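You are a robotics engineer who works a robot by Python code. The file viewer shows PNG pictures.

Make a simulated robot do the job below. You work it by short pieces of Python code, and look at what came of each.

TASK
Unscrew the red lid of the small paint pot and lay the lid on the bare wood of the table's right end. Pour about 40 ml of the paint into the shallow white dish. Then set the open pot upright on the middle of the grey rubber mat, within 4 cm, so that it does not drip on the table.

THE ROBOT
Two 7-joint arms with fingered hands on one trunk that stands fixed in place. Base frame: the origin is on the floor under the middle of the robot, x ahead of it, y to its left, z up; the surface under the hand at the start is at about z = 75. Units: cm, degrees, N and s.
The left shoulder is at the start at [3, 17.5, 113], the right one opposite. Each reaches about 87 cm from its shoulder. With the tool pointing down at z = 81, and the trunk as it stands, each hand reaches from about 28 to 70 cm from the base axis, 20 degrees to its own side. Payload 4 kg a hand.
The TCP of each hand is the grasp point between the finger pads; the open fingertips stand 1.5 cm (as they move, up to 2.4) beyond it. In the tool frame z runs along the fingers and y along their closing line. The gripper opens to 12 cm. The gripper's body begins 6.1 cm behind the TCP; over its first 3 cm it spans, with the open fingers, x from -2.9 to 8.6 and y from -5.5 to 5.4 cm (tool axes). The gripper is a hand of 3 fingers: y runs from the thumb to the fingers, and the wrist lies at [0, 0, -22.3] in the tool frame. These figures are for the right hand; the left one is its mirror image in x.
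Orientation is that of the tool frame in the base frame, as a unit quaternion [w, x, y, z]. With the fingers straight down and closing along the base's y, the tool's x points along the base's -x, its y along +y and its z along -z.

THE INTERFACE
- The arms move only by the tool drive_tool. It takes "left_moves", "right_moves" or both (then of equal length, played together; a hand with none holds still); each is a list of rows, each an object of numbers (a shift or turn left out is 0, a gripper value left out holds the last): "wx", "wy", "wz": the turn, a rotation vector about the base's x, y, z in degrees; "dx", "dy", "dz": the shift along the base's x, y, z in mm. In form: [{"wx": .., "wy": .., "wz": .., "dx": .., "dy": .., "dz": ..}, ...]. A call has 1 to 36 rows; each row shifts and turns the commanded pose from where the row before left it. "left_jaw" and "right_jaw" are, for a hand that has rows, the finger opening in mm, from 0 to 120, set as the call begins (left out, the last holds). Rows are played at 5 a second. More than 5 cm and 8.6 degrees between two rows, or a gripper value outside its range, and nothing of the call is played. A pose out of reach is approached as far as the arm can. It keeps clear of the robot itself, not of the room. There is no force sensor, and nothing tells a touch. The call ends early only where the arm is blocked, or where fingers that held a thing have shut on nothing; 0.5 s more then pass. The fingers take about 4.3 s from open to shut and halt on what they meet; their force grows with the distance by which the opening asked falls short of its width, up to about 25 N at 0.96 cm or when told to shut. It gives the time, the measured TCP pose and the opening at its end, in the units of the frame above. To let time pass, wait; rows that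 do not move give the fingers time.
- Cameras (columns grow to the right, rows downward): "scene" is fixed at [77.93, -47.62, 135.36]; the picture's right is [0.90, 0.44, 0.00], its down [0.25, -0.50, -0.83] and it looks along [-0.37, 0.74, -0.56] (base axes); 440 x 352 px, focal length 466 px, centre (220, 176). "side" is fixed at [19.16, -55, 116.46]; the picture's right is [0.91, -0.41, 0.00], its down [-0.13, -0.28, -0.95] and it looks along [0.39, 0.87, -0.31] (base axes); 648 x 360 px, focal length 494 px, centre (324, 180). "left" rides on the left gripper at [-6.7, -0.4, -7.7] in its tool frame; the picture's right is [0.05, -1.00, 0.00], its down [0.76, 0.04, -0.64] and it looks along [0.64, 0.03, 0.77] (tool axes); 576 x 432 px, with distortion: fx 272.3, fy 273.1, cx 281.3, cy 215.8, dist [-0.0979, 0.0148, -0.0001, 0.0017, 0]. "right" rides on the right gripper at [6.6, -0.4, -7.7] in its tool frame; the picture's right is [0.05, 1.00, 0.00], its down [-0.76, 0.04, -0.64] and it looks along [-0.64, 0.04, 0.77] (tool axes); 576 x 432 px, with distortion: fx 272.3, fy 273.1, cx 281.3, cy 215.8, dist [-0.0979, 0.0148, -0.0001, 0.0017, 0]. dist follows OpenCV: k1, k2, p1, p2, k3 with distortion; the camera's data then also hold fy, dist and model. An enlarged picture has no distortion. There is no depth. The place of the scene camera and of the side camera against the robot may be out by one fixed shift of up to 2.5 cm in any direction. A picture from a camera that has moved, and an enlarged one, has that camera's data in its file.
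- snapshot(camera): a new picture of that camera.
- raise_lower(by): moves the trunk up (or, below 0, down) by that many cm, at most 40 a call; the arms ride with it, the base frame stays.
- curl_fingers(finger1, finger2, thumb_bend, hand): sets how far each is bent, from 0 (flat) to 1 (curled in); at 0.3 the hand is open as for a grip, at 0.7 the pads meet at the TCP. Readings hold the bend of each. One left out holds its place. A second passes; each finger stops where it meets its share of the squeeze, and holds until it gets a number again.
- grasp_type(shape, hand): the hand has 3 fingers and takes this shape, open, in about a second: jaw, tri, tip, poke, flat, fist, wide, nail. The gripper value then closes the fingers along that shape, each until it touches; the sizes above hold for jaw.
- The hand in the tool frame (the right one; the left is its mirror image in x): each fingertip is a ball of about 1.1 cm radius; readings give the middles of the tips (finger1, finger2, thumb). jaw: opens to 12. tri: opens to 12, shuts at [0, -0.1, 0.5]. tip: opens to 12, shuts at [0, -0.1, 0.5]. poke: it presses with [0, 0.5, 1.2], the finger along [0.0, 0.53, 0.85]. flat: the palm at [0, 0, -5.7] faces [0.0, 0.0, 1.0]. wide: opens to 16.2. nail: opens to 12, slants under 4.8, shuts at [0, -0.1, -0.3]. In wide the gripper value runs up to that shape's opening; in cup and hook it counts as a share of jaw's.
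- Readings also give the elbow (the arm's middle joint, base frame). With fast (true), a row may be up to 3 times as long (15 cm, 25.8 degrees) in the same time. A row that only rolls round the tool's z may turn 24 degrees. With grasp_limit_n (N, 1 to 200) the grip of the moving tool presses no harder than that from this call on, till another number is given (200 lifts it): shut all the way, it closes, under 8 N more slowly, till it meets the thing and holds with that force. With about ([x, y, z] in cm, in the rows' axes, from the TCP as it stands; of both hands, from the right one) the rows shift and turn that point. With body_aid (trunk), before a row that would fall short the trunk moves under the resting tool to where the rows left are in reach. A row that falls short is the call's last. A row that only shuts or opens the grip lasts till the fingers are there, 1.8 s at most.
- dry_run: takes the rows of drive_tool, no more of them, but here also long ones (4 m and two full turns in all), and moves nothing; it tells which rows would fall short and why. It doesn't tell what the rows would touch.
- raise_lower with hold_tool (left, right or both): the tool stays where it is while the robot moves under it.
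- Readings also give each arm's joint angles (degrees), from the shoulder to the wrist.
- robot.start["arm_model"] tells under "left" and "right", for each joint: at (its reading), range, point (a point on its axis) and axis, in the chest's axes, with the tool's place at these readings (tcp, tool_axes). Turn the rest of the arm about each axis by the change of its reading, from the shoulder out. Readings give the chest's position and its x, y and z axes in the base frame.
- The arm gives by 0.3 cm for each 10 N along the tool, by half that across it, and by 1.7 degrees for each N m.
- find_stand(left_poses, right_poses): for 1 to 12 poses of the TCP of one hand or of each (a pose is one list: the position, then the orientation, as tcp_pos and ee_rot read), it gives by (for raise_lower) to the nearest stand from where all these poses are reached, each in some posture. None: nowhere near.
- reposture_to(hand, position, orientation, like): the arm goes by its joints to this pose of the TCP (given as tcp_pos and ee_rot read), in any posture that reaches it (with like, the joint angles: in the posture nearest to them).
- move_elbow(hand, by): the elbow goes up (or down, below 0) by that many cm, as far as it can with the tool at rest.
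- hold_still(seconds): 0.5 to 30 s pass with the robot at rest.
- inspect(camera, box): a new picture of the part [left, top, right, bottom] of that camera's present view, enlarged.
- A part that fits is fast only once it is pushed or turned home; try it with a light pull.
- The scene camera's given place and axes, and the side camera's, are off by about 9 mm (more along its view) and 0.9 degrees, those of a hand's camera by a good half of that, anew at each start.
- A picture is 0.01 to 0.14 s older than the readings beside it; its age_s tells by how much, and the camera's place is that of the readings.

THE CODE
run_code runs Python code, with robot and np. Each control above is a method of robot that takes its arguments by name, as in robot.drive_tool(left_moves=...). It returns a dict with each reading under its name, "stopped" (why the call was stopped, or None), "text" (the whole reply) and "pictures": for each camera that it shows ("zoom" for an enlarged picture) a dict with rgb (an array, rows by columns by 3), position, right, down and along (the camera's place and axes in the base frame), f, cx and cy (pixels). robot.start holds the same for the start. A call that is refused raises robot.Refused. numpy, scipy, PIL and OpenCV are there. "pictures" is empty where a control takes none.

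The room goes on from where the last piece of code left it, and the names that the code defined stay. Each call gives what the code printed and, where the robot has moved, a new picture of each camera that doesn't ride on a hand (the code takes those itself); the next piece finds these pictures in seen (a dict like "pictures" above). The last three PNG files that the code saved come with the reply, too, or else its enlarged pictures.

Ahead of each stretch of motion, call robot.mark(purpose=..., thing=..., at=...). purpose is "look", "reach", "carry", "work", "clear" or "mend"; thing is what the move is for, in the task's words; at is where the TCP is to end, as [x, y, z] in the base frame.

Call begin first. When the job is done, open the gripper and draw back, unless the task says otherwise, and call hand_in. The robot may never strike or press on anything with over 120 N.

Request:
begin()

```text
The code runs in /workdir/runs/start0.
time_s: 0.0
left_tcp_pos: [49.38, 29.55, 110.9]
left_ee_rot: [-0.001, -0.001, 1.0, 0.0]
left_gripper_width: 12.0
left_shape: jaw
left_bend: [0.3, 0.3, 0.3]
left_fingertips: [[-1.54, 7.1, 0.56], [1.47, 7.1, 0.46], [-0.02, -7.11, 0.38]]
left_joint angles: [-0.7, 22.9, -8.4, 85.3, -17.7, 70.3, 88.9]
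left_elbow: [19.18, 27.81, 140.58]
right_tcp_pos: [47.49, -19.89, 109.83]
right_ee_rot: [0.0, 0.0, 1.0, 0.0]
right_gripper_width: 11.98
right_shape: jaw
right_bend: [0.3, 0.3, 0.3]
right_fingertips: [[1.48, 7.01, 0.46], [-1.48, 6.97, 0.51], [-0.09, -7.18, 0.28]]
right_joint angles: [4.3, 22.3, 12.7, 95.1, -26.6, 68.3, -71.3]
right_elbow: [18.85, -28.09, 140.68]
trunk travel left (down, up): [-19.1, 34.9]
chest position: [0.06, 0.03, 113.05]
chest axes: [[1.0, 0.0, -0.0004], [0.0, 1.0, 0.0], [0.0004, 0.0, 1.0]]
at 0 s; pictures: scene, side
```

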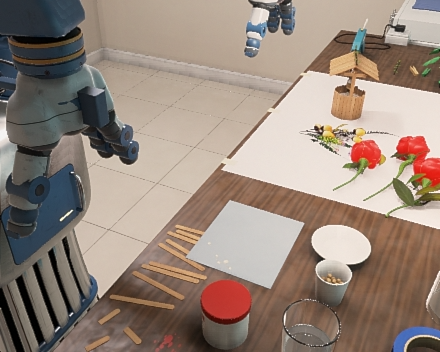

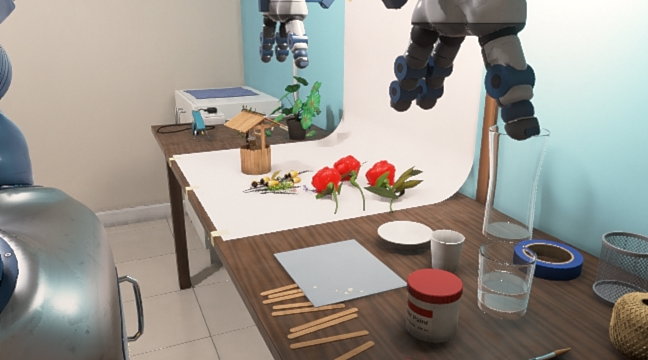

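```python
from PIL import Image
import json
def save(p,name,scale=1):
    im=Image.fromarray(np.asarray(p['rgb']).astype(np.uint8))
    if scale!=1: im=im.resize((int(im.width*scale),int(im.height*scale)),Image.LANCZOS)
    im.save(name)
S={}
for c in ['scene','side','left','right']:
    r=robot.snapshot(camera=c)
    S[c]=r['pictures'][c]
    print(c,{k:v for k,v in S[c].items() if k!='rgb'})
save(S['left'],'l.png',2);save(S['right'],'r.png',2);save(S['side'],'side.png',2)
print(robot.start['arm_model'])
print(robot.start.keys())
```

```text
scene {'position': array([ 77.93, -47.62, 135.36]), 'right': array([0.8966, 0.4429, 0.    ]), 'down': array([ 0.247 , -0.5   , -0.8301]), 'along': array([-0.3676,  0.7442, -0.5576]), 'f': 466.1, 'cx': 220.0, 'cy': 176.0, 'age_s': 0.074}
side {'position': array([ 19.16, -55.  , 116.46]), 'right': array([ 0.9121, -0.4101,  0.    ]), 'down': array([-0.1259, -0.2799, -0.9517]), 'along': array([ 0.3903,  0.868 , -0.3069]), 'f': 494.5, 'cx': 324.0, 'cy': 180.0, 'age_s': 0.069}
left {'position': array([ 56.02,  29.22, 118.52]), 'right': array([-5.410e-02, -9.986e-01, -7.000e-04]), 'down': array([-0.7643,  0.041 ,  0.6436]), 'along': array([-0.6426,  0.0353, -0.7654]), 'f': 272.3, 'cx': 281.3, 'cy': 215.8, 'fy': 273.1, 'dist': array([-0.0979,  0.0148, -0.0001,  0.0017,  0.    ]), 'model': 'radial', 'age_s': 0.024}
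right {'position': array([ 40.81, -20.31, 117.52]), 'right': array([-5.430e-02,  9.985e-01,  4.000e-04]), 'down': array([0.7646, 0.0413, 0.6432]), 'along': array([ 0.6423,  0.0352, -0.7657]), 'f': 272.3, 'cx': 281.3, 'cy': 215.8, 'fy': 273.1, 'dist': array([-0.0979,  0.0148, -0.0001,  0.0017,  0.    ]), 'model': 'radial', 'age_s': 0.041}
{'left': {'at': [-0.74, 22.92, -8.4, 85.34, -17.72, 70.28, 88.85], 'range': [[-129.0, 129.0], [-84.0, 118.0], [-147.0, 147.0], [2.0, 147.0], [-164.0, 164.0], [-115.0, 115.0], [-172.0, 172.0]], 'point': [[2.96, 12.01, -15.01], [2.96, 17.5, 0.02], [6.84, 20.6, 8.68], [19.19, 27.83, 27.41], [29.58, 29.14, 27.34], [49.25, 29.54, 20.32], [49.26, 29.54, 13.32]], 'axis': [[-0.0004, 0.3429, 0.9394], [0.013, 0.9393, -0.3429], [-0.3892, -0.3111, -0.8671], [-0.1216, 0.9504, -0.2864], [-0.9417, -0.0193, 0.3359], [-0.0204, 0.9998, 0.0003], [-0.0016, -0.0004, 1.0]], 'slides': [False, False, False, False, False, False, False], 'tcp': [49.29, 29.55, -1.94], 'tool_axes': [[-1.0, -0.0004, -0.0016], [-0.0004, 1.0, 0.0004], [0.0016, 0.0004, -1.0]]}, 'right': {'at': [4.3, 22.27, 12.73, 95.05, -26.64, 68.29, -71.27], 'range': [[-129.0, 129.0], [-84.0, 118.0], [-147.0, 147.0], [2.0, 147.0], [-164.0, 164.0], [-115.0, 115.0], [-172.0, 172.0]], 'point': [[2.96, -12.02, -15.01], [2.96, -17.5, 0.02], [6.73, -20.94, 8.6], [18.83, -27.98, 27.57], [29.12, -26.19, 26.93], [47.5, -19.95, 19.21], [47.5, -19.94, 12.21]], 'axis': [[0.0004, 0.3429, -0.9394], [0.0748, 0.9367, 0.342], [0.3777, -0.344, 0.8597], [-0.1304, 0.8994, 0.4172], [0.8799, 0.2989, -0.3694], [-0.3214, 0.9469, 0.0006], [0.0004, 0.0008, -1.0]], 'slides': [False, False, False, False, False, False, False], 'tcp': [47.51, -19.93, -3.05], 'tool_axes': [[-1.0, -0.0004, -0.0004], [-0.0004, 1.0, 0.0008], [0.0004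, 0.0008, -1.0]]}}
dict_keys(['stopped', 'text', 'time_s', 'left_tcp_pos', 'left_ee_rot', 'left_gripper_width', 'left_shape', 'left_bend', 'left_fingertips', 'left_joint angles', 'left_elbow', 'right_tcp_pos', 'right_ee_rot', 'right_gripper_width', 'right_shape', 'right_bend', 'right_fingertips', 'right_joint angles', 'right_elbow', 'trunk travel left (down, up)', 'chest position', 'chest axes', 'pictures', 'arm_model'])
at 0 s; pictures: l.png, r.png, side.png
```

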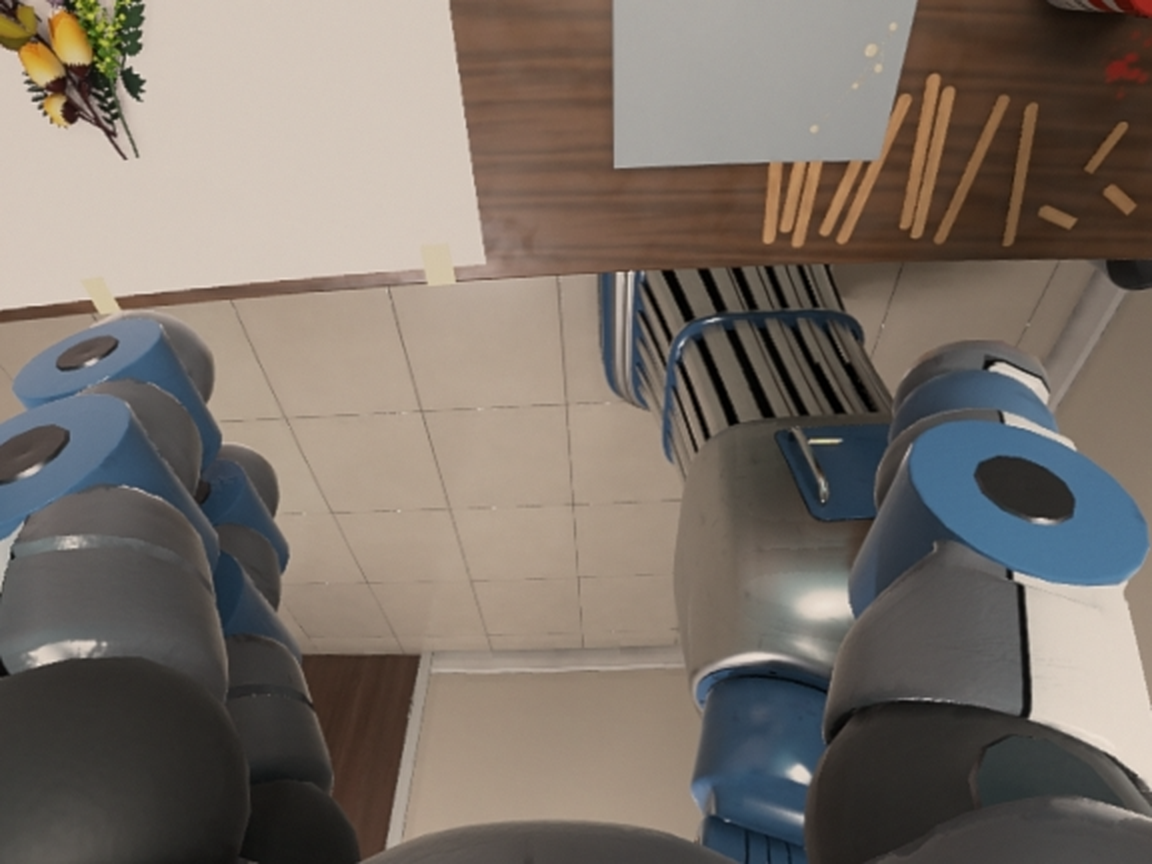

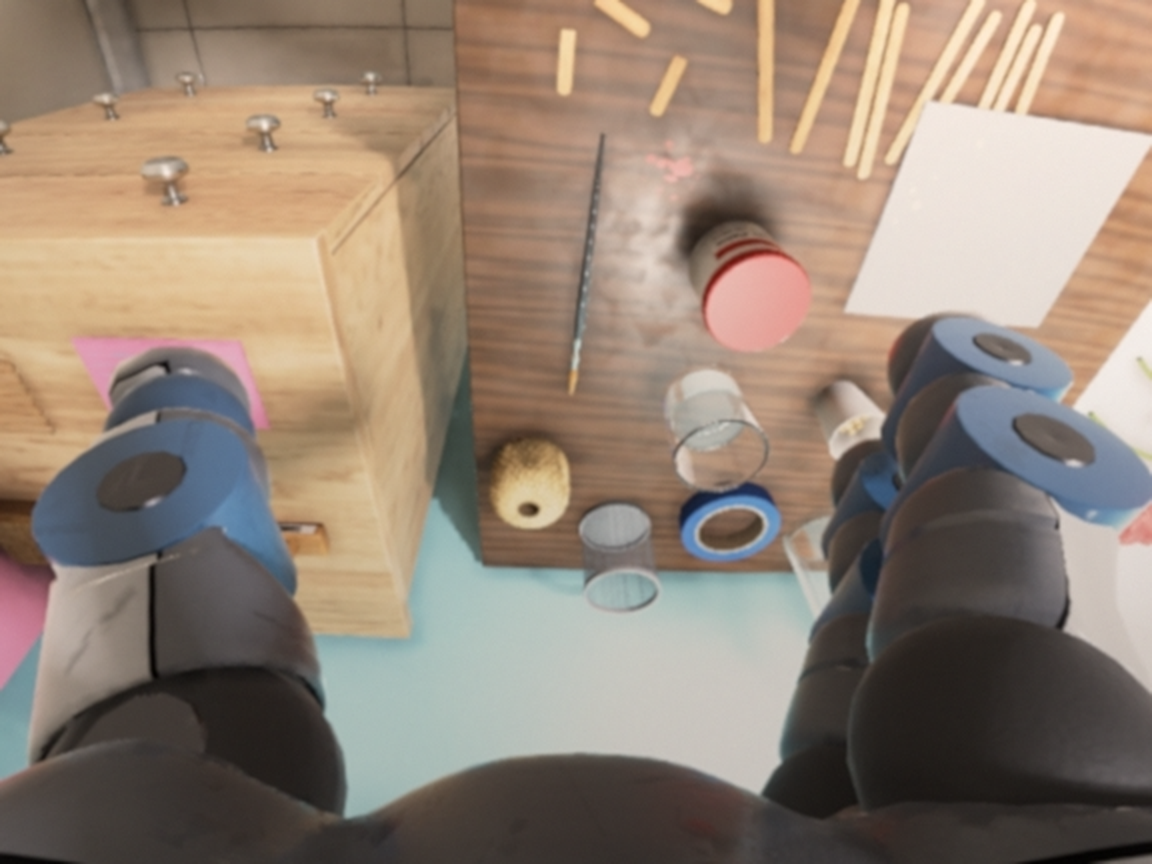

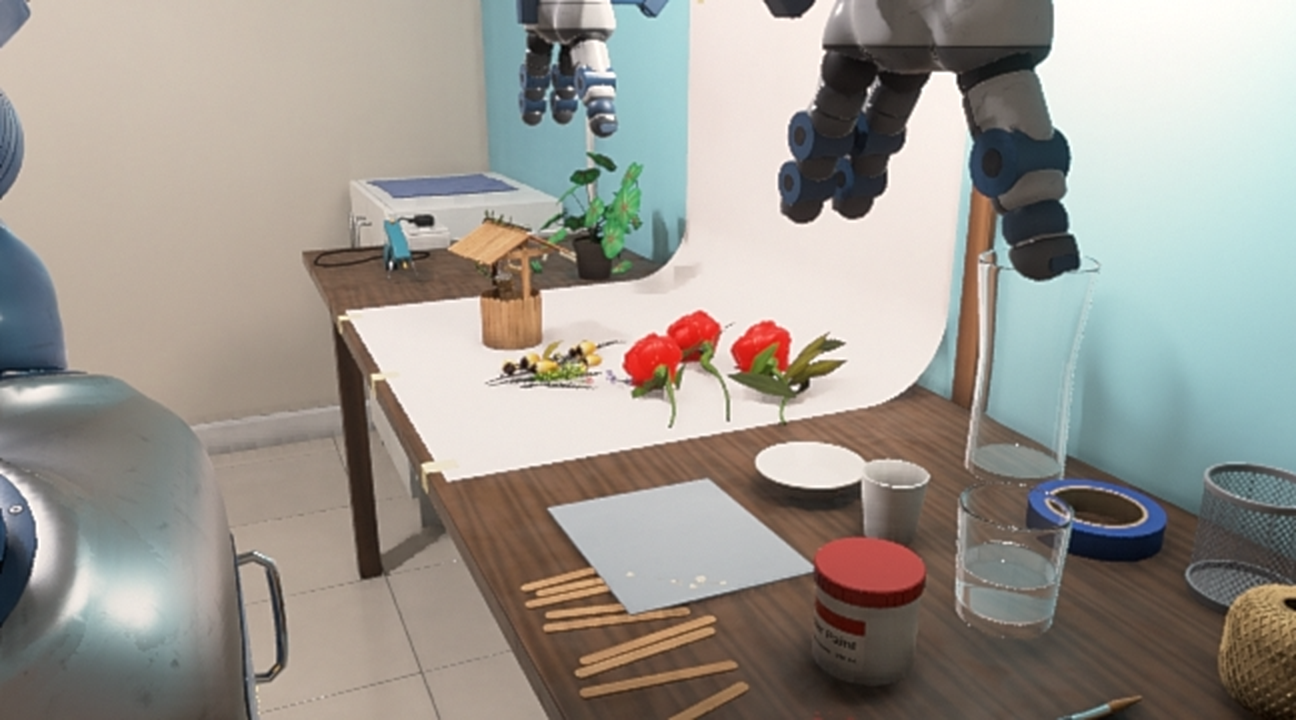

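```python
Z={}
def zoom(cam,box,name=None):
    r=robot.inspect(camera=cam,box=box)
    p=r['pictures']['zoom']
    if name: save(p,name)
    print(cam,p['rgb'].shape,{k:v for k,v in p.items() if k!='rgb'})
    return p
Z['pot_side']=zoom('side',[385,255,485,355],'a.png')
Z['pot_scene']=zoom('scene',[186,272,266,352],'b.png')
Z['pot_right']=zoom('right',[325,90,425,190],'c.png')
```

```text
side (360, 648, 3) {'position': array([ 19.16, -55.  , 116.46]), 'right': array([ 0.9121, -0.4101,  0.    ]), 'down': array([-0.1259, -0.2799, -0.9517]), 'along': array([ 0.3903,  0.868 , -0.3069]), 'f': 1780.4, 'cx': -75.6, 'cy': -270.0, 'age_s': 0.069}
scene (352, 440, 3) {'position': array([ 77.93, -47.62, 135.36]), 'right': array([0.8966, 0.4429, 0.    ]), 'down': array([ 0.247 , -0.5   , -0.8301]), 'along': array([-0.3676,  0.7442, -0.5576]), 'f': 2050.8, 'cx': 193.6, 'cy': -422.4, 'age_s': 0.074}
right (435, 576, 3) {'position': array([ 40.81, -20.31, 117.52]), 'right': array([-5.430e-02,  9.985e-01,  4.000e-04]), 'down': array([0.7646, 0.0413, 0.6432]), 'along': array([ 0.6423,  0.0352, -0.7657]), 'f': 1120.1, 'cx': -111.7, 'cy': 541.0, 'age_s': 0.041}
at 0 s; pictures: a.png, b.png, c.png
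```

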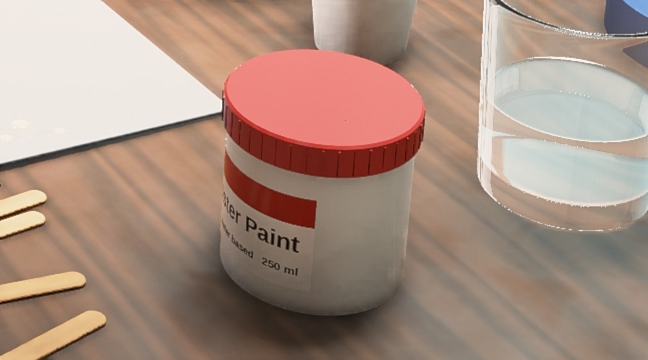

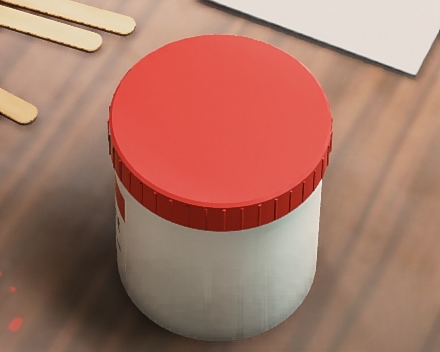

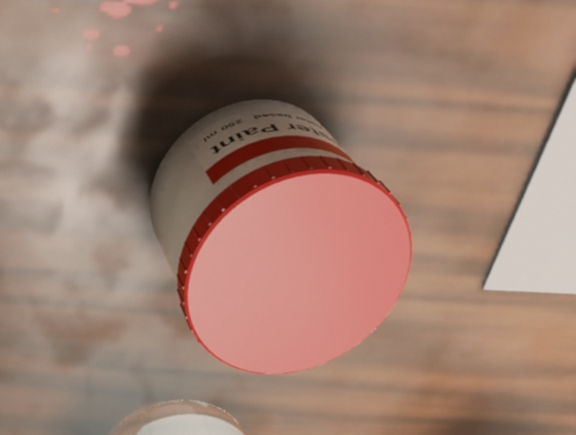

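```python
import cv2
from scipy.spatial.transform import Rotation as Rot
from scipy.optimize import least_squares
def ray(p,u,v):
    f=p['f'];fy=p.get('fy',f)
    if 'dist' in p and p['dist'] is not None:
        K=np.array([[f,0,p['cx']],[0,fy,p['cy']],[0,0,1]])
        x,y=cv2.undistortPoints(np.array([[[u,v]]],float),K,np.array(p['dist'],float))[0,0]
    else: x,y=(u-p['cx'])/f,(v-p['cy'])/fy
    d=x*np.array(p['right'])+y*np.array(p['down'])+np.array(p['along'])
    return np.array(p['position'],float),d/np.linalg.norm(d)
def onz(p,u,v,z):
    o,d=ray(p,u,v);return o+d*(z-o[2])/d[2]
def proj(p,P):
    P=np.atleast_2d(P)-np.array(p['position'])
    x=P@np.array(p['right']);y=P@np.array(p['down']);z=P@np.array(p['along'])
    x=x/z;y=y/z
    f=p['f'];fy=p.get('fy',f)
    if 'dist' in p and p['dist'] is not None:
        k1,k2,p1,p2,k3=p['dist'];r2=x*x+y*y;s=1+k1*r2+k2*r2*r2+k3*r2**3
        x,y=x*s+2*p1*x*y+p2*(r2+2*x*x),y*s+p1*(r2+2*y*y)+2*p2*x*y
    return np.c_[x*f+p['cx'],y*fy+p['cy']]
def tri(obs):
    A=np.zeros((3,3));b=np.zeros(3);rs=[]
    for p,u,v in obs:
        o,d=ray(p,u,v);M=np.eye(3)-np.outer(d,d);A+=M;b+=M@o;rs.append((o,M))
    X=np.linalg.solve(A,b)
    return X,[round(float(np.linalg.norm(M@(X-o))),2) for o,M in rs]
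np.set_printoptions(precision=2,suppress=True)
Z['mat_side']=zoom('side',[250,210,480,340],'a.png')
Z['mat_scene']=zoom('scene',[180,180,380,310],'b.png')
Z['mat_right']=zoom('right',[400,20,576,190],'c.png')
for k in ['mat_side','mat_scene','mat_right']: save(Z[k],k+'.png',2)
```

```text
side (360, 648, 3) {'position': array([ 19.16, -55.  , 116.46]), 'right': array([ 0.91, -0.41,  0.  ]), 'down': array([-0.13, -0.28, -0.95]), 'along': array([ 0.39,  0.87, -0.31]), 'f': 1369.5, 'cx': 210.5, 'cy': -83.1, 'age_s': 0.069}
scene (352, 440, 3) {'position': array([ 77.93, -47.62, 135.36]), 'right': array([0.9 , 0.44, 0.  ]), 'down': array([ 0.25, -0.5 , -0.83]), 'along': array([-0.37,  0.74, -0.56]), 'f': 1025.4, 'cx': 88.0, 'cy': 24.2, 'age_s': 0.074}
right (435, 576, 3) {'position': array([ 40.81, -20.31, 117.52]), 'right': array([-0.05,  1.  ,  0.  ]), 'down': array([0.76, 0.04, 0.64]), 'along': array([ 0.64,  0.04, -0.77]), 'f': 589.1, 'cx': -178.0, 'cy': 491.8, 'age_s': 0.041}
at 0 s; pictures: mat_side.png, mat_scene.png, mat_right.png
```

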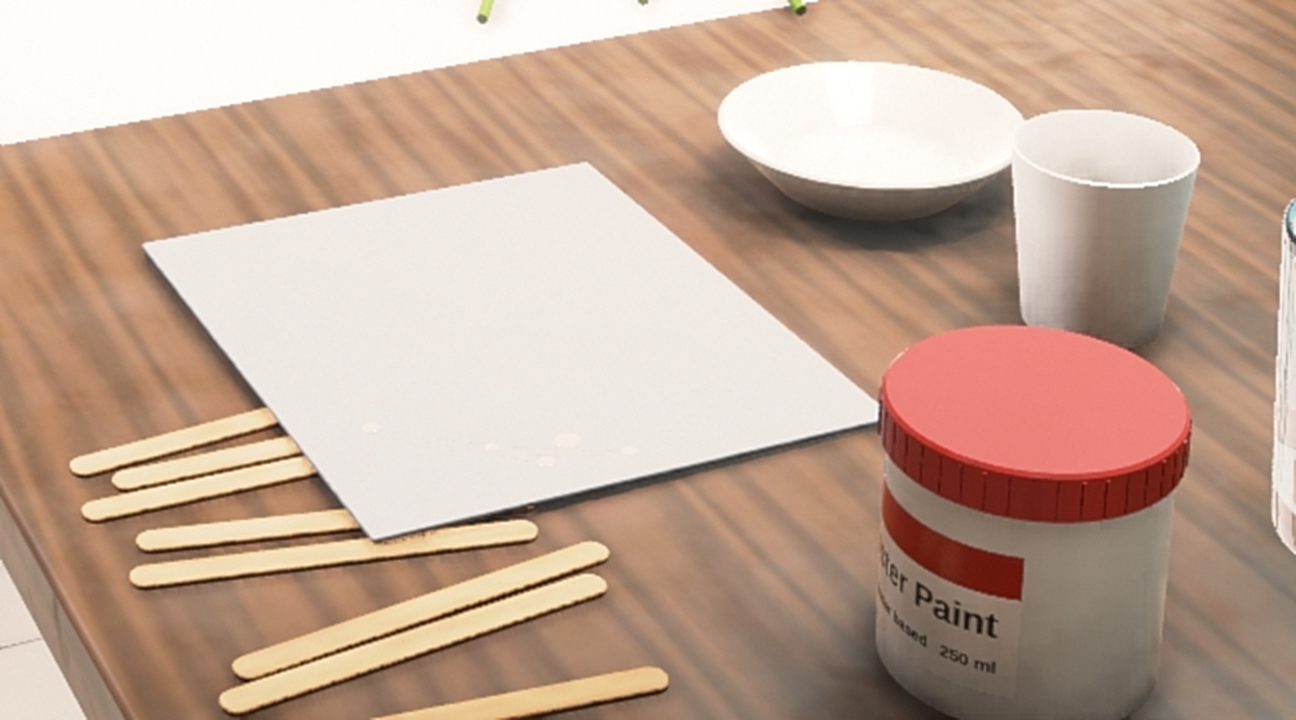

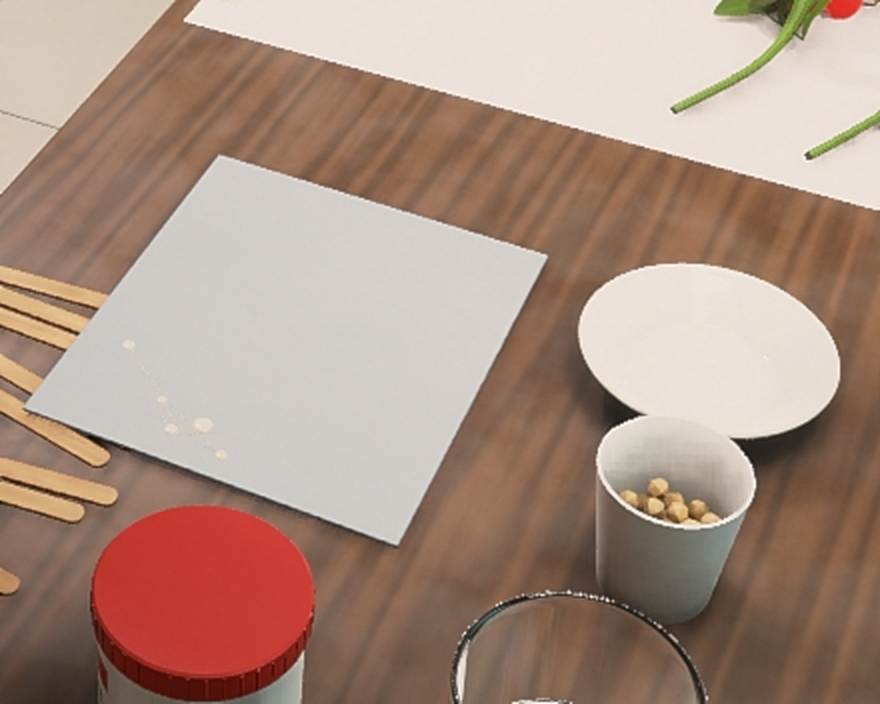

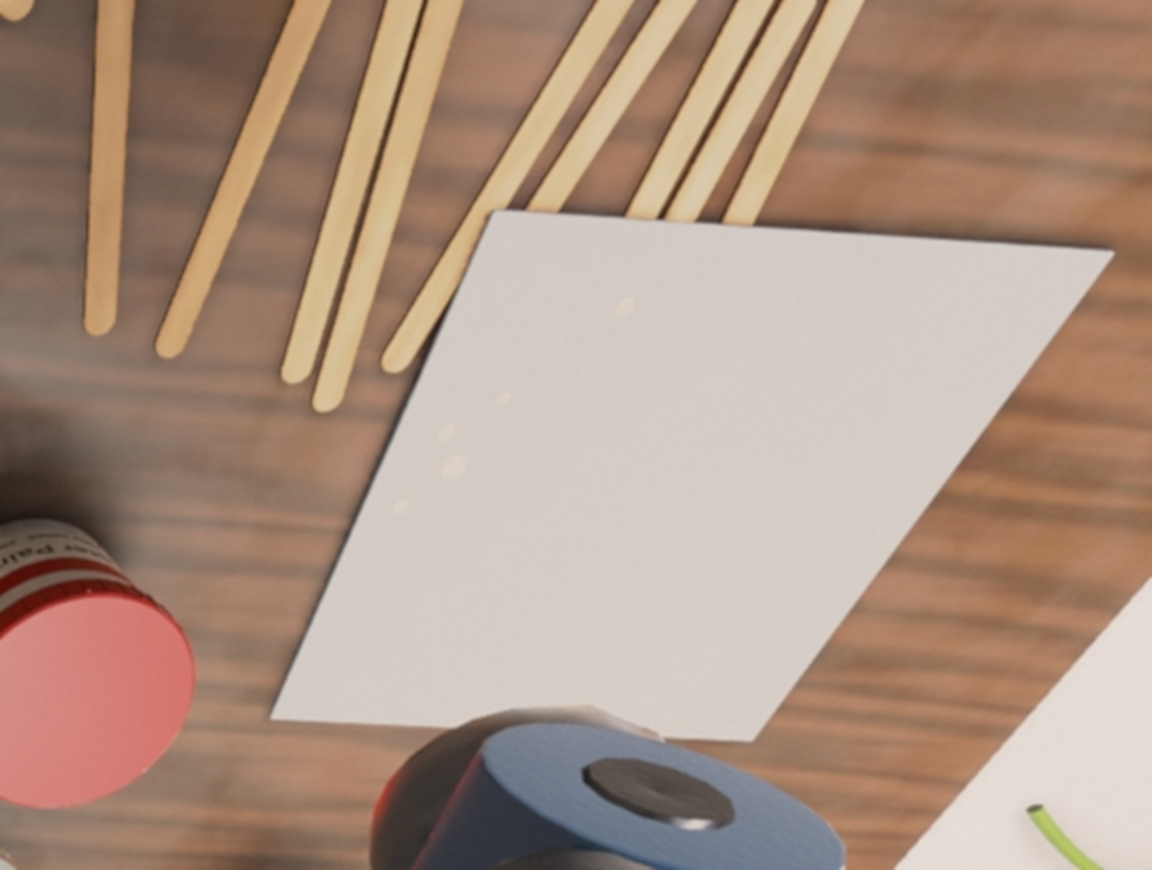

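```python
Z['mat_left']=zoom('left',[290,0,576,140],'a.png'); save(Z['mat_left'],'a.png',2)
h=lambda k,u,v:(Z[k],u/2-0.25,v/2-0.25)
pts={
 'nl':[h('mat_side',143,244),h('mat_scene',220,155),h('mat_right',1114,252)],
 'nr':[h('mat_side',373,539),h('mat_scene',24,408),h('mat_right',494,211)],
 'fr':[h('mat_scene',397,544),h('mat_right',271,718)],
 'fl':[h('mat_side',587,162),h('mat_scene',547,255),h('mat_right',752,741)],
 'spot':[h('mat_side',567,440),h('mat_scene',203,425),h('mat_right',454,467)],
 'spot2':[h('mat_side',371,428),h('mat_scene',128,345),h('mat_right',624,306)],
}
for k,o in pts.items():
    print(k,tri(o),[onz(*x,75.3) for x in o])
```

```text
left (435, 576, 3) {'position': array([ 56.02,  29.22, 118.52]), 'right': array([-0.05, -1.  , -0.  ]), 'down': array([-0.76,  0.04,  0.64]), 'along': array([-0.64,  0.04, -0.77]), 'f': 467.8, 'cx': -15.1, 'cy': 452.2, 'age_s': 0.024}
nl (array([44.54, 24.79, 75.45]), [0.33, 0.13, 0.21]) [array([44.7 , 24.51, 75.3 ]), array([44.35, 25.16, 75.3 ]), array([44.42, 25.17, 75.3 ])]
nr (array([44.59,  5.51, 75.22]), [0.35, 0.18, 0.2]) [array([44.65,  4.92, 75.3 ]), array([44.52,  5.67, 75.3 ]), array([44.42,  5.58, 75.3 ])]
fr (array([61.2 ,  5.45, 75.41]), [0.01, 0.01]) [array([61.17,  5.56, 75.3 ]), array([61.24,  5.5 , 75.3 ])]
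fl (array([61.15, 24.59, 75.44]), [0.37, 0.13, 0.25]) [array([61.26, 24.21, 75.3 ]), array([60.99, 24.9 , 75.3 ]), array([61.19, 25.07, 75.3 ])]
spot (array([51.77,  7.85, 75.32]), [0.34, 0.17, 0.18]) [array([51.85,  7.4 , 75.3 ]), array([51.64,  8.07, 75.3 ]), array([51.67,  8.02, 75.3 ])]
spot2 (array([46.79, 10.75, 75.37]), [0.36, 0.16, 0.21]) [array([46.93, 10.36, 75.3 ]), array([46.62, 11.03, 75.3 ]), array([46.65, 10.98, 75.3 ])]
at 0 s; pictures: a.png
```

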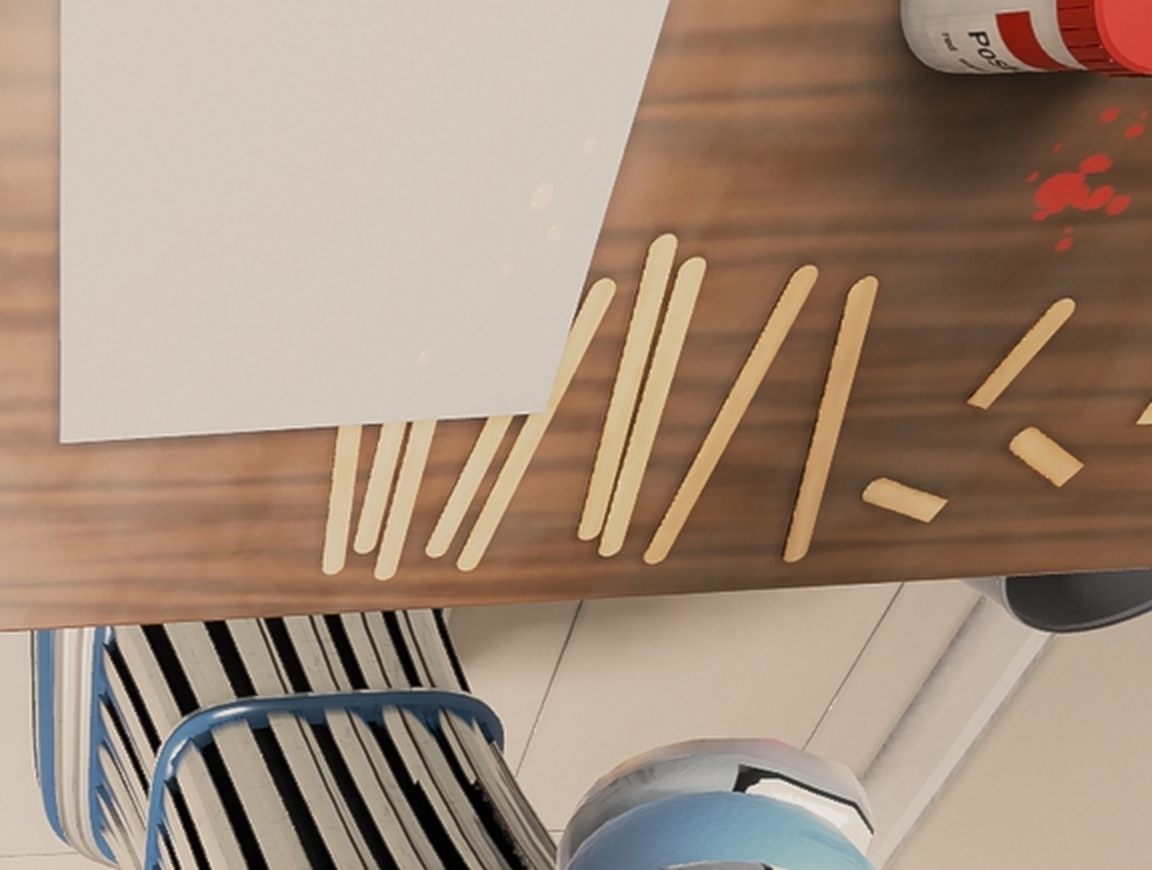

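```python
pts['nl'].append(h('mat_left',61,442));pts['nr'].append(h('mat_left',544,411))
pts['spot'].append(h('mat_left',541,197));pts['spot2'].append(h('mat_left',423,358))
for k,o in pts.items():
    print(k,tri(o),[onz(*x,75.3) for x in o])
cams=['side','scene','right','left']
def corr(p,c):
    q=dict(p);R=Rot.from_rotvec(np.radians(c[3:])).as_matrix()
    q['position']=np.array(p['position'])+c[:3]
    for k in ['right','down','along']: q[k]=R@np.array(p[k])
    return q
def camof(p):
    for i,c in enumerate(cams):
        if np.allclose(p['position'],S[c]['position'],atol=0.3): return i
keys=list(pts)
def res(x):
    C=x[:24].reshape(4,6);X=x[24:].reshape(-1,3);r=[]
    for k,P in zip(keys,X):
        for p,u,v in pts[k]:
            q=corr(p,C[camof(p)]);r+=list((proj(q,P)[0]-[u,v])/0.8)
    sig=np.array([[1.3]*3+[.6]*3]*2+[[.3]*3+[.35]*3]*2)
    r+=list((C/sig).ravel())
    return np.array(r)
x0=np.r_[np.zeros(24),np.concatenate([tri(pts[k])[0] for k in keys])]
sol=least_squares(res,x0);C=sol.x[:24].reshape(4,6);print(C);print(dict(zip(keys,sol.x[24:].reshape(-1,3))),sol.cost)
cz=lambda k:corr(Z[k],C[camof(Z[k])])
cs=lambda c:corr(S[c],C[cams.index(c)])
# circle fits
def fitcircle(obs,x0):
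    def rr(x):
        return [np.hypot(*(onz(p,u,v,x[2])[:2]-x[:2]))-x[3] for p,uv in obs for u,v in uv]
    s=least_squares(rr,x0);return s.x,np.abs(s.fun).max()
print('lid',fitcircle([(cz('pot_side'),[(224,88),(305,49),(424,108),(345,147),(270,135),(390,69),(250,59)]),(cz('pot_scene'),[(110,115),(217,35),(331,120),(225,205),(140,178),(300,60)]),(cz('pot_right'),[(188,290),(325,173),(411,245),(272,373),(220,213),(375,329)])],[55,-8,83,3.7]))
H=lambda l:[(u/2-.25,v/2-.25) for u,v in l]
print('dish',fitcircle([(cz('mat_side'),H([(718,118),(850,61),(890,190),(780,171),(1000,95),(1000,170),(760,74)])),(cz('mat_scene'),H([(578,335),(688,263),(840,368),(760,437),(620,402),(800,300)]))],[68,22,78,6]))
print('cup',fitcircle([(cz('mat_side'),H([(1014,143),(1095,110),(1200,157),(1125,187)])),(cz('mat_scene'),H([(596,460),(660,416),(755,482),(692,528)]))],[68,8,82,3]))
```

```text
nl (array([44.69, 25.69, 74.8 ]), [0.37, 0.57, 0.23, 0.49]) [array([44.7 , 24.51, 75.3 ]), array([44.35, 25.16, 75.3 ]), array([44.42, 25.17, 75.3 ]), array([45.27, 25.96, 75.3 ])]
nr (array([44.78,  5.63, 75.04]), [0.23, 0.36, 0.35, 0.52]) [array([44.65,  4.92, 75.3 ]), array([44.52,  5.67, 75.3 ]), array([44.42,  5.58, 75.3 ]), array([45.38,  5.82, 75.3 ])]
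fr (array([61.2 ,  5.45, 75.41]), [0.01, 0.01]) [array([61.17,  5.56, 75.3 ]), array([61.24,  5.5 , 75.3 ])]
fl (array([61.15, 24.59, 75.44]), [0.37, 0.13, 0.25]) [array([61.26, 24.21, 75.3 ]), array([60.99, 24.9 , 75.3 ]), array([61.19, 25.07, 75.3 ])]
spot (array([52.04,  8.14, 75.02]), [0.22, 0.48, 0.31, 0.6]) [array([51.85,  7.4 , 75.3 ]), array([51.64,  8.07, 75.3 ]), array([51.67,  8.02, 75.3 ]), array([52.66,  8.35, 75.3 ])]
spot2 (array([47.  , 11.11, 75.  ]), [0.25, 0.47, 0.32, 0.56]) [array([46.93, 10.36, 75.3 ]), array([46.62, 11.03, 75.3 ]), array([46.65, 10.98, 75.3 ]), array([47.62, 11.36, 75.3 ])]
[[-0.32 -0.06  0.72 -0.14 -0.16  0.19]
 [ 0.21 -0.98  1.49 -0.03 -0.47 -0.36]
 [ 0.31  0.04  0.11  0.26 -0.06  0.07]
 [-0.3   0.01 -0.23  0.13  0.24 -0.32]]
{'nl': array([44.76, 26.1 , 75.02]), 'nr': array([44.78,  6.06, 75.12]), 'fr': array([61.79,  6.05, 75.06]), 'fl': array([61.73, 25.94, 75.04]), 'spot': array([52.08,  8.55, 75.15]), 'spot2': array([47.03, 11.54, 75.14])} 5.748276299105239
lid (array([58.37, -4.98, 82.16,  3.8 ]), np.float64(0.13425644126121306))
dish (array([70.3 , 20.4 , 77.35,  5.55]), np.float64(0.1239238429043601))
cup (array([71.37,  8.88, 80.97,  2.9 ]), np.float64(0.09302388866134725))
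at 0 s; pictures: none, as the robot has not moved
```

```python
from PIL import ImageDraw
def ortho(p,z,x0,x1,y0,y1,s=12):
    xs=np.arange(x1,x0,-1/s);ys=np.arange(y1,y0,-1/s)
    X,Y=np.meshgrid(xs,ys,indexing='ij')
    uv=proj(p,np.c_[X.ravel(),Y.ravel(),np.full(X.size,z)]).astype(np.float32)
    im=cv2.remap(np.asarray(p['rgb']).astype(np.uint8),uv[:,0].reshape(X.shape),uv[:,1].reshape(X.shape),cv2.INTER_CUBIC)
    im=Image.fromarray(im);d=ImageDraw.Draw(im)
    for x in range(int(np.ceil(x0/5)*5),int(x1)+1,5):
        d.line([(0,(x1-x)*s),(im.width,(x1-x)*s)],fill=(0,255,0) if x%10==0 else (0,120,0));d.text((2,(x1-x)*s),str(x),fill=(255,255,0))
    for y in range(int(np.ceil(y0/5)*5),int(y1)+1,5):
        d.line([((y1-y)*s,0),((y1-y)*s,im.height)],fill=(0,255,0) if y%10==0 else (0,120,0));d.text(((y1-y)*s+2,2),str(y),fill=(255,0,0))
    return im
ortho(cs('right'),74.8,35,100,-45,35,13).save('a.png')
def circ(c,r,z,n=90):
    t=np.linspace(0,2*np.pi,n);return np.c_[c[0]+r*np.cos(t),c[1]+r*np.sin(t),np.full(n,z)]
def over(p,curves,name,s=2):
    im=Image.fromarray(np.asarray(p['rgb']).astype(np.uint8));im=im.resize((im.width*s,im.height*s),Image.LANCZOS);d=ImageDraw.Draw(im)
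    for c in curves:
        uv=(proj(p,c)+.5)*s-.5
        for u,v in uv: d.ellipse([u-1,v-1,u+1,v+1],fill=(0,255,0))
    im.save(name)
pc=(58.37,-4.98)
cur=[circ(pc,3.8,82.16),circ(pc,3.85,80.9),circ(pc,3.65,75.2)]
over(cz('pot_side'),cur,'b.png');over(cz('pot_scene'),cur,'c.png')
```

```text
at 0 s; pictures: a.png, b.png, c.png
```

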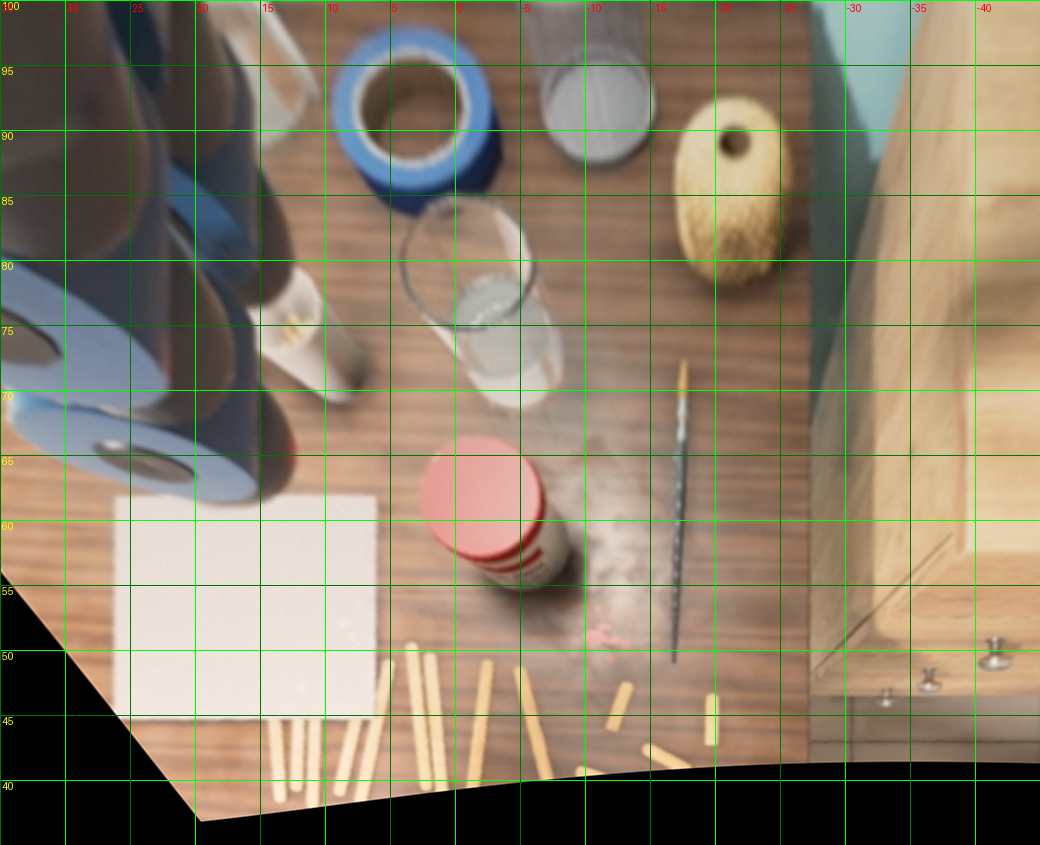

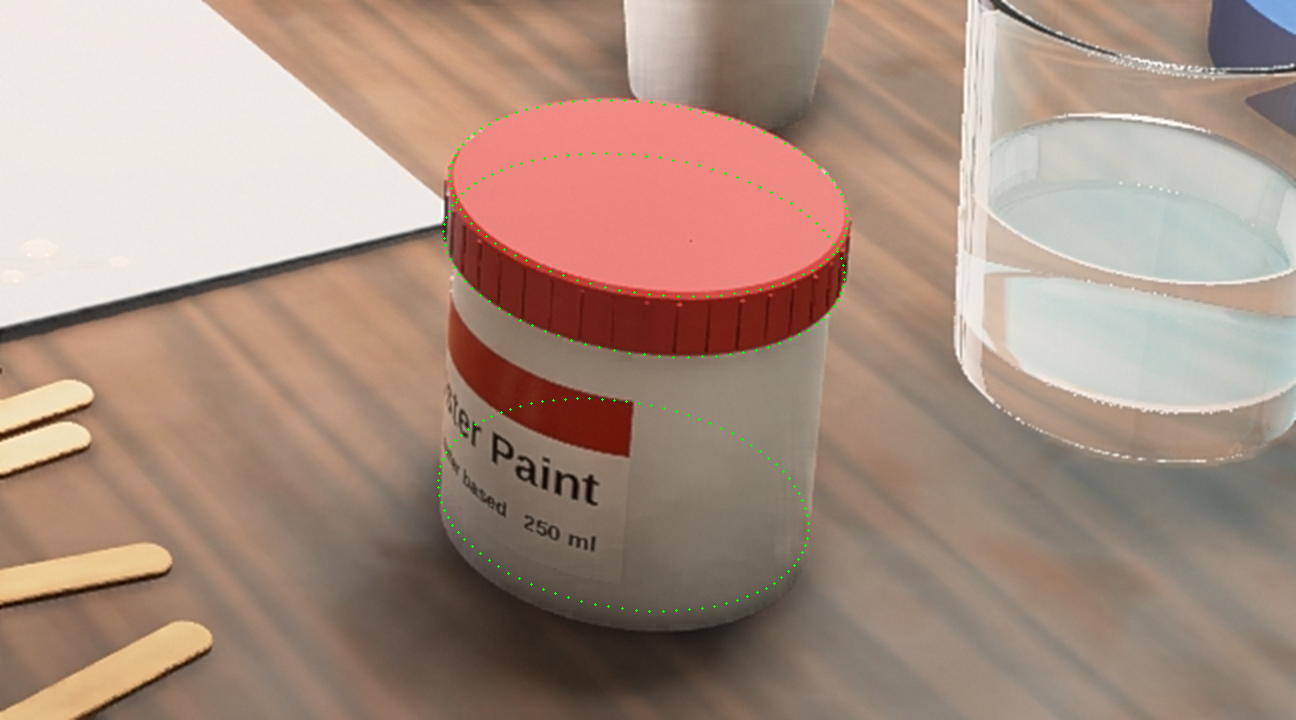

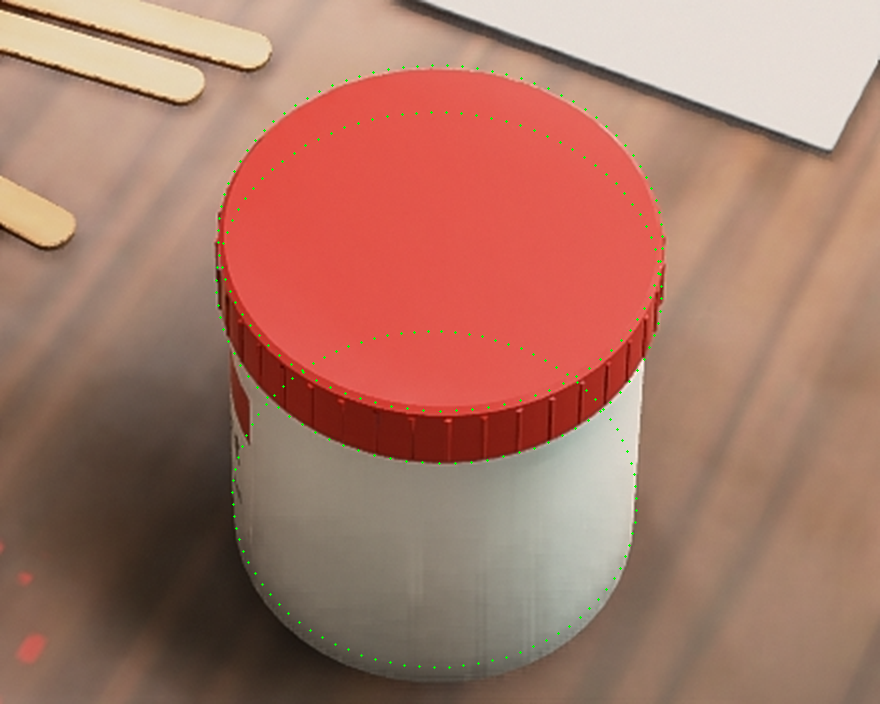

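```python
Z['rh_scene']=zoom('scene',[0,0,260,250]);save(Z['rh_scene'],'a.png',2.5)
Z['rh_side']=zoom('side',[360,0,560,150]);save(Z['rh_side'],'b.png',2)
Z['lh_side']=zoom('side',[230,0,350,75]);save(Z['lh_side'],'c.png',2)
```

```text
scene (352, 440, 3) {'position': array([ 77.93, -47.62, 135.36]), 'right': array([0.9 , 0.44, 0.  ]), 'down': array([ 0.25, -0.5 , -0.83]), 'along': array([-0.37,  0.74, -0.56]), 'f': 656.3, 'cx': 309.8, 'cy': 247.8, 'age_s': 0.074}
side (360, 648, 3) {'position': array([ 19.16, -55.  , 116.46]), 'right': array([ 0.91, -0.41,  0.  ]), 'down': array([-0.13, -0.28, -0.95]), 'along': array([ 0.39,  0.87, -0.31]), 'f': 1186.9, 'cx': -2.4, 'cy': 432.0, 'age_s': 0.069}
side (360, 648, 3) {'position': array([ 19.16, -55.  , 116.46]), 'right': array([ 0.91, -0.41,  0.  ]), 'down': array([-0.13, -0.28, -0.95]), 'along': array([ 0.39,  0.87, -0.31]), 'f': 2373.8, 'cx': 487.2, 'cy': 864.0, 'age_s': 0.069}
at 0 s; pictures: a.png, b.png, c.png
```

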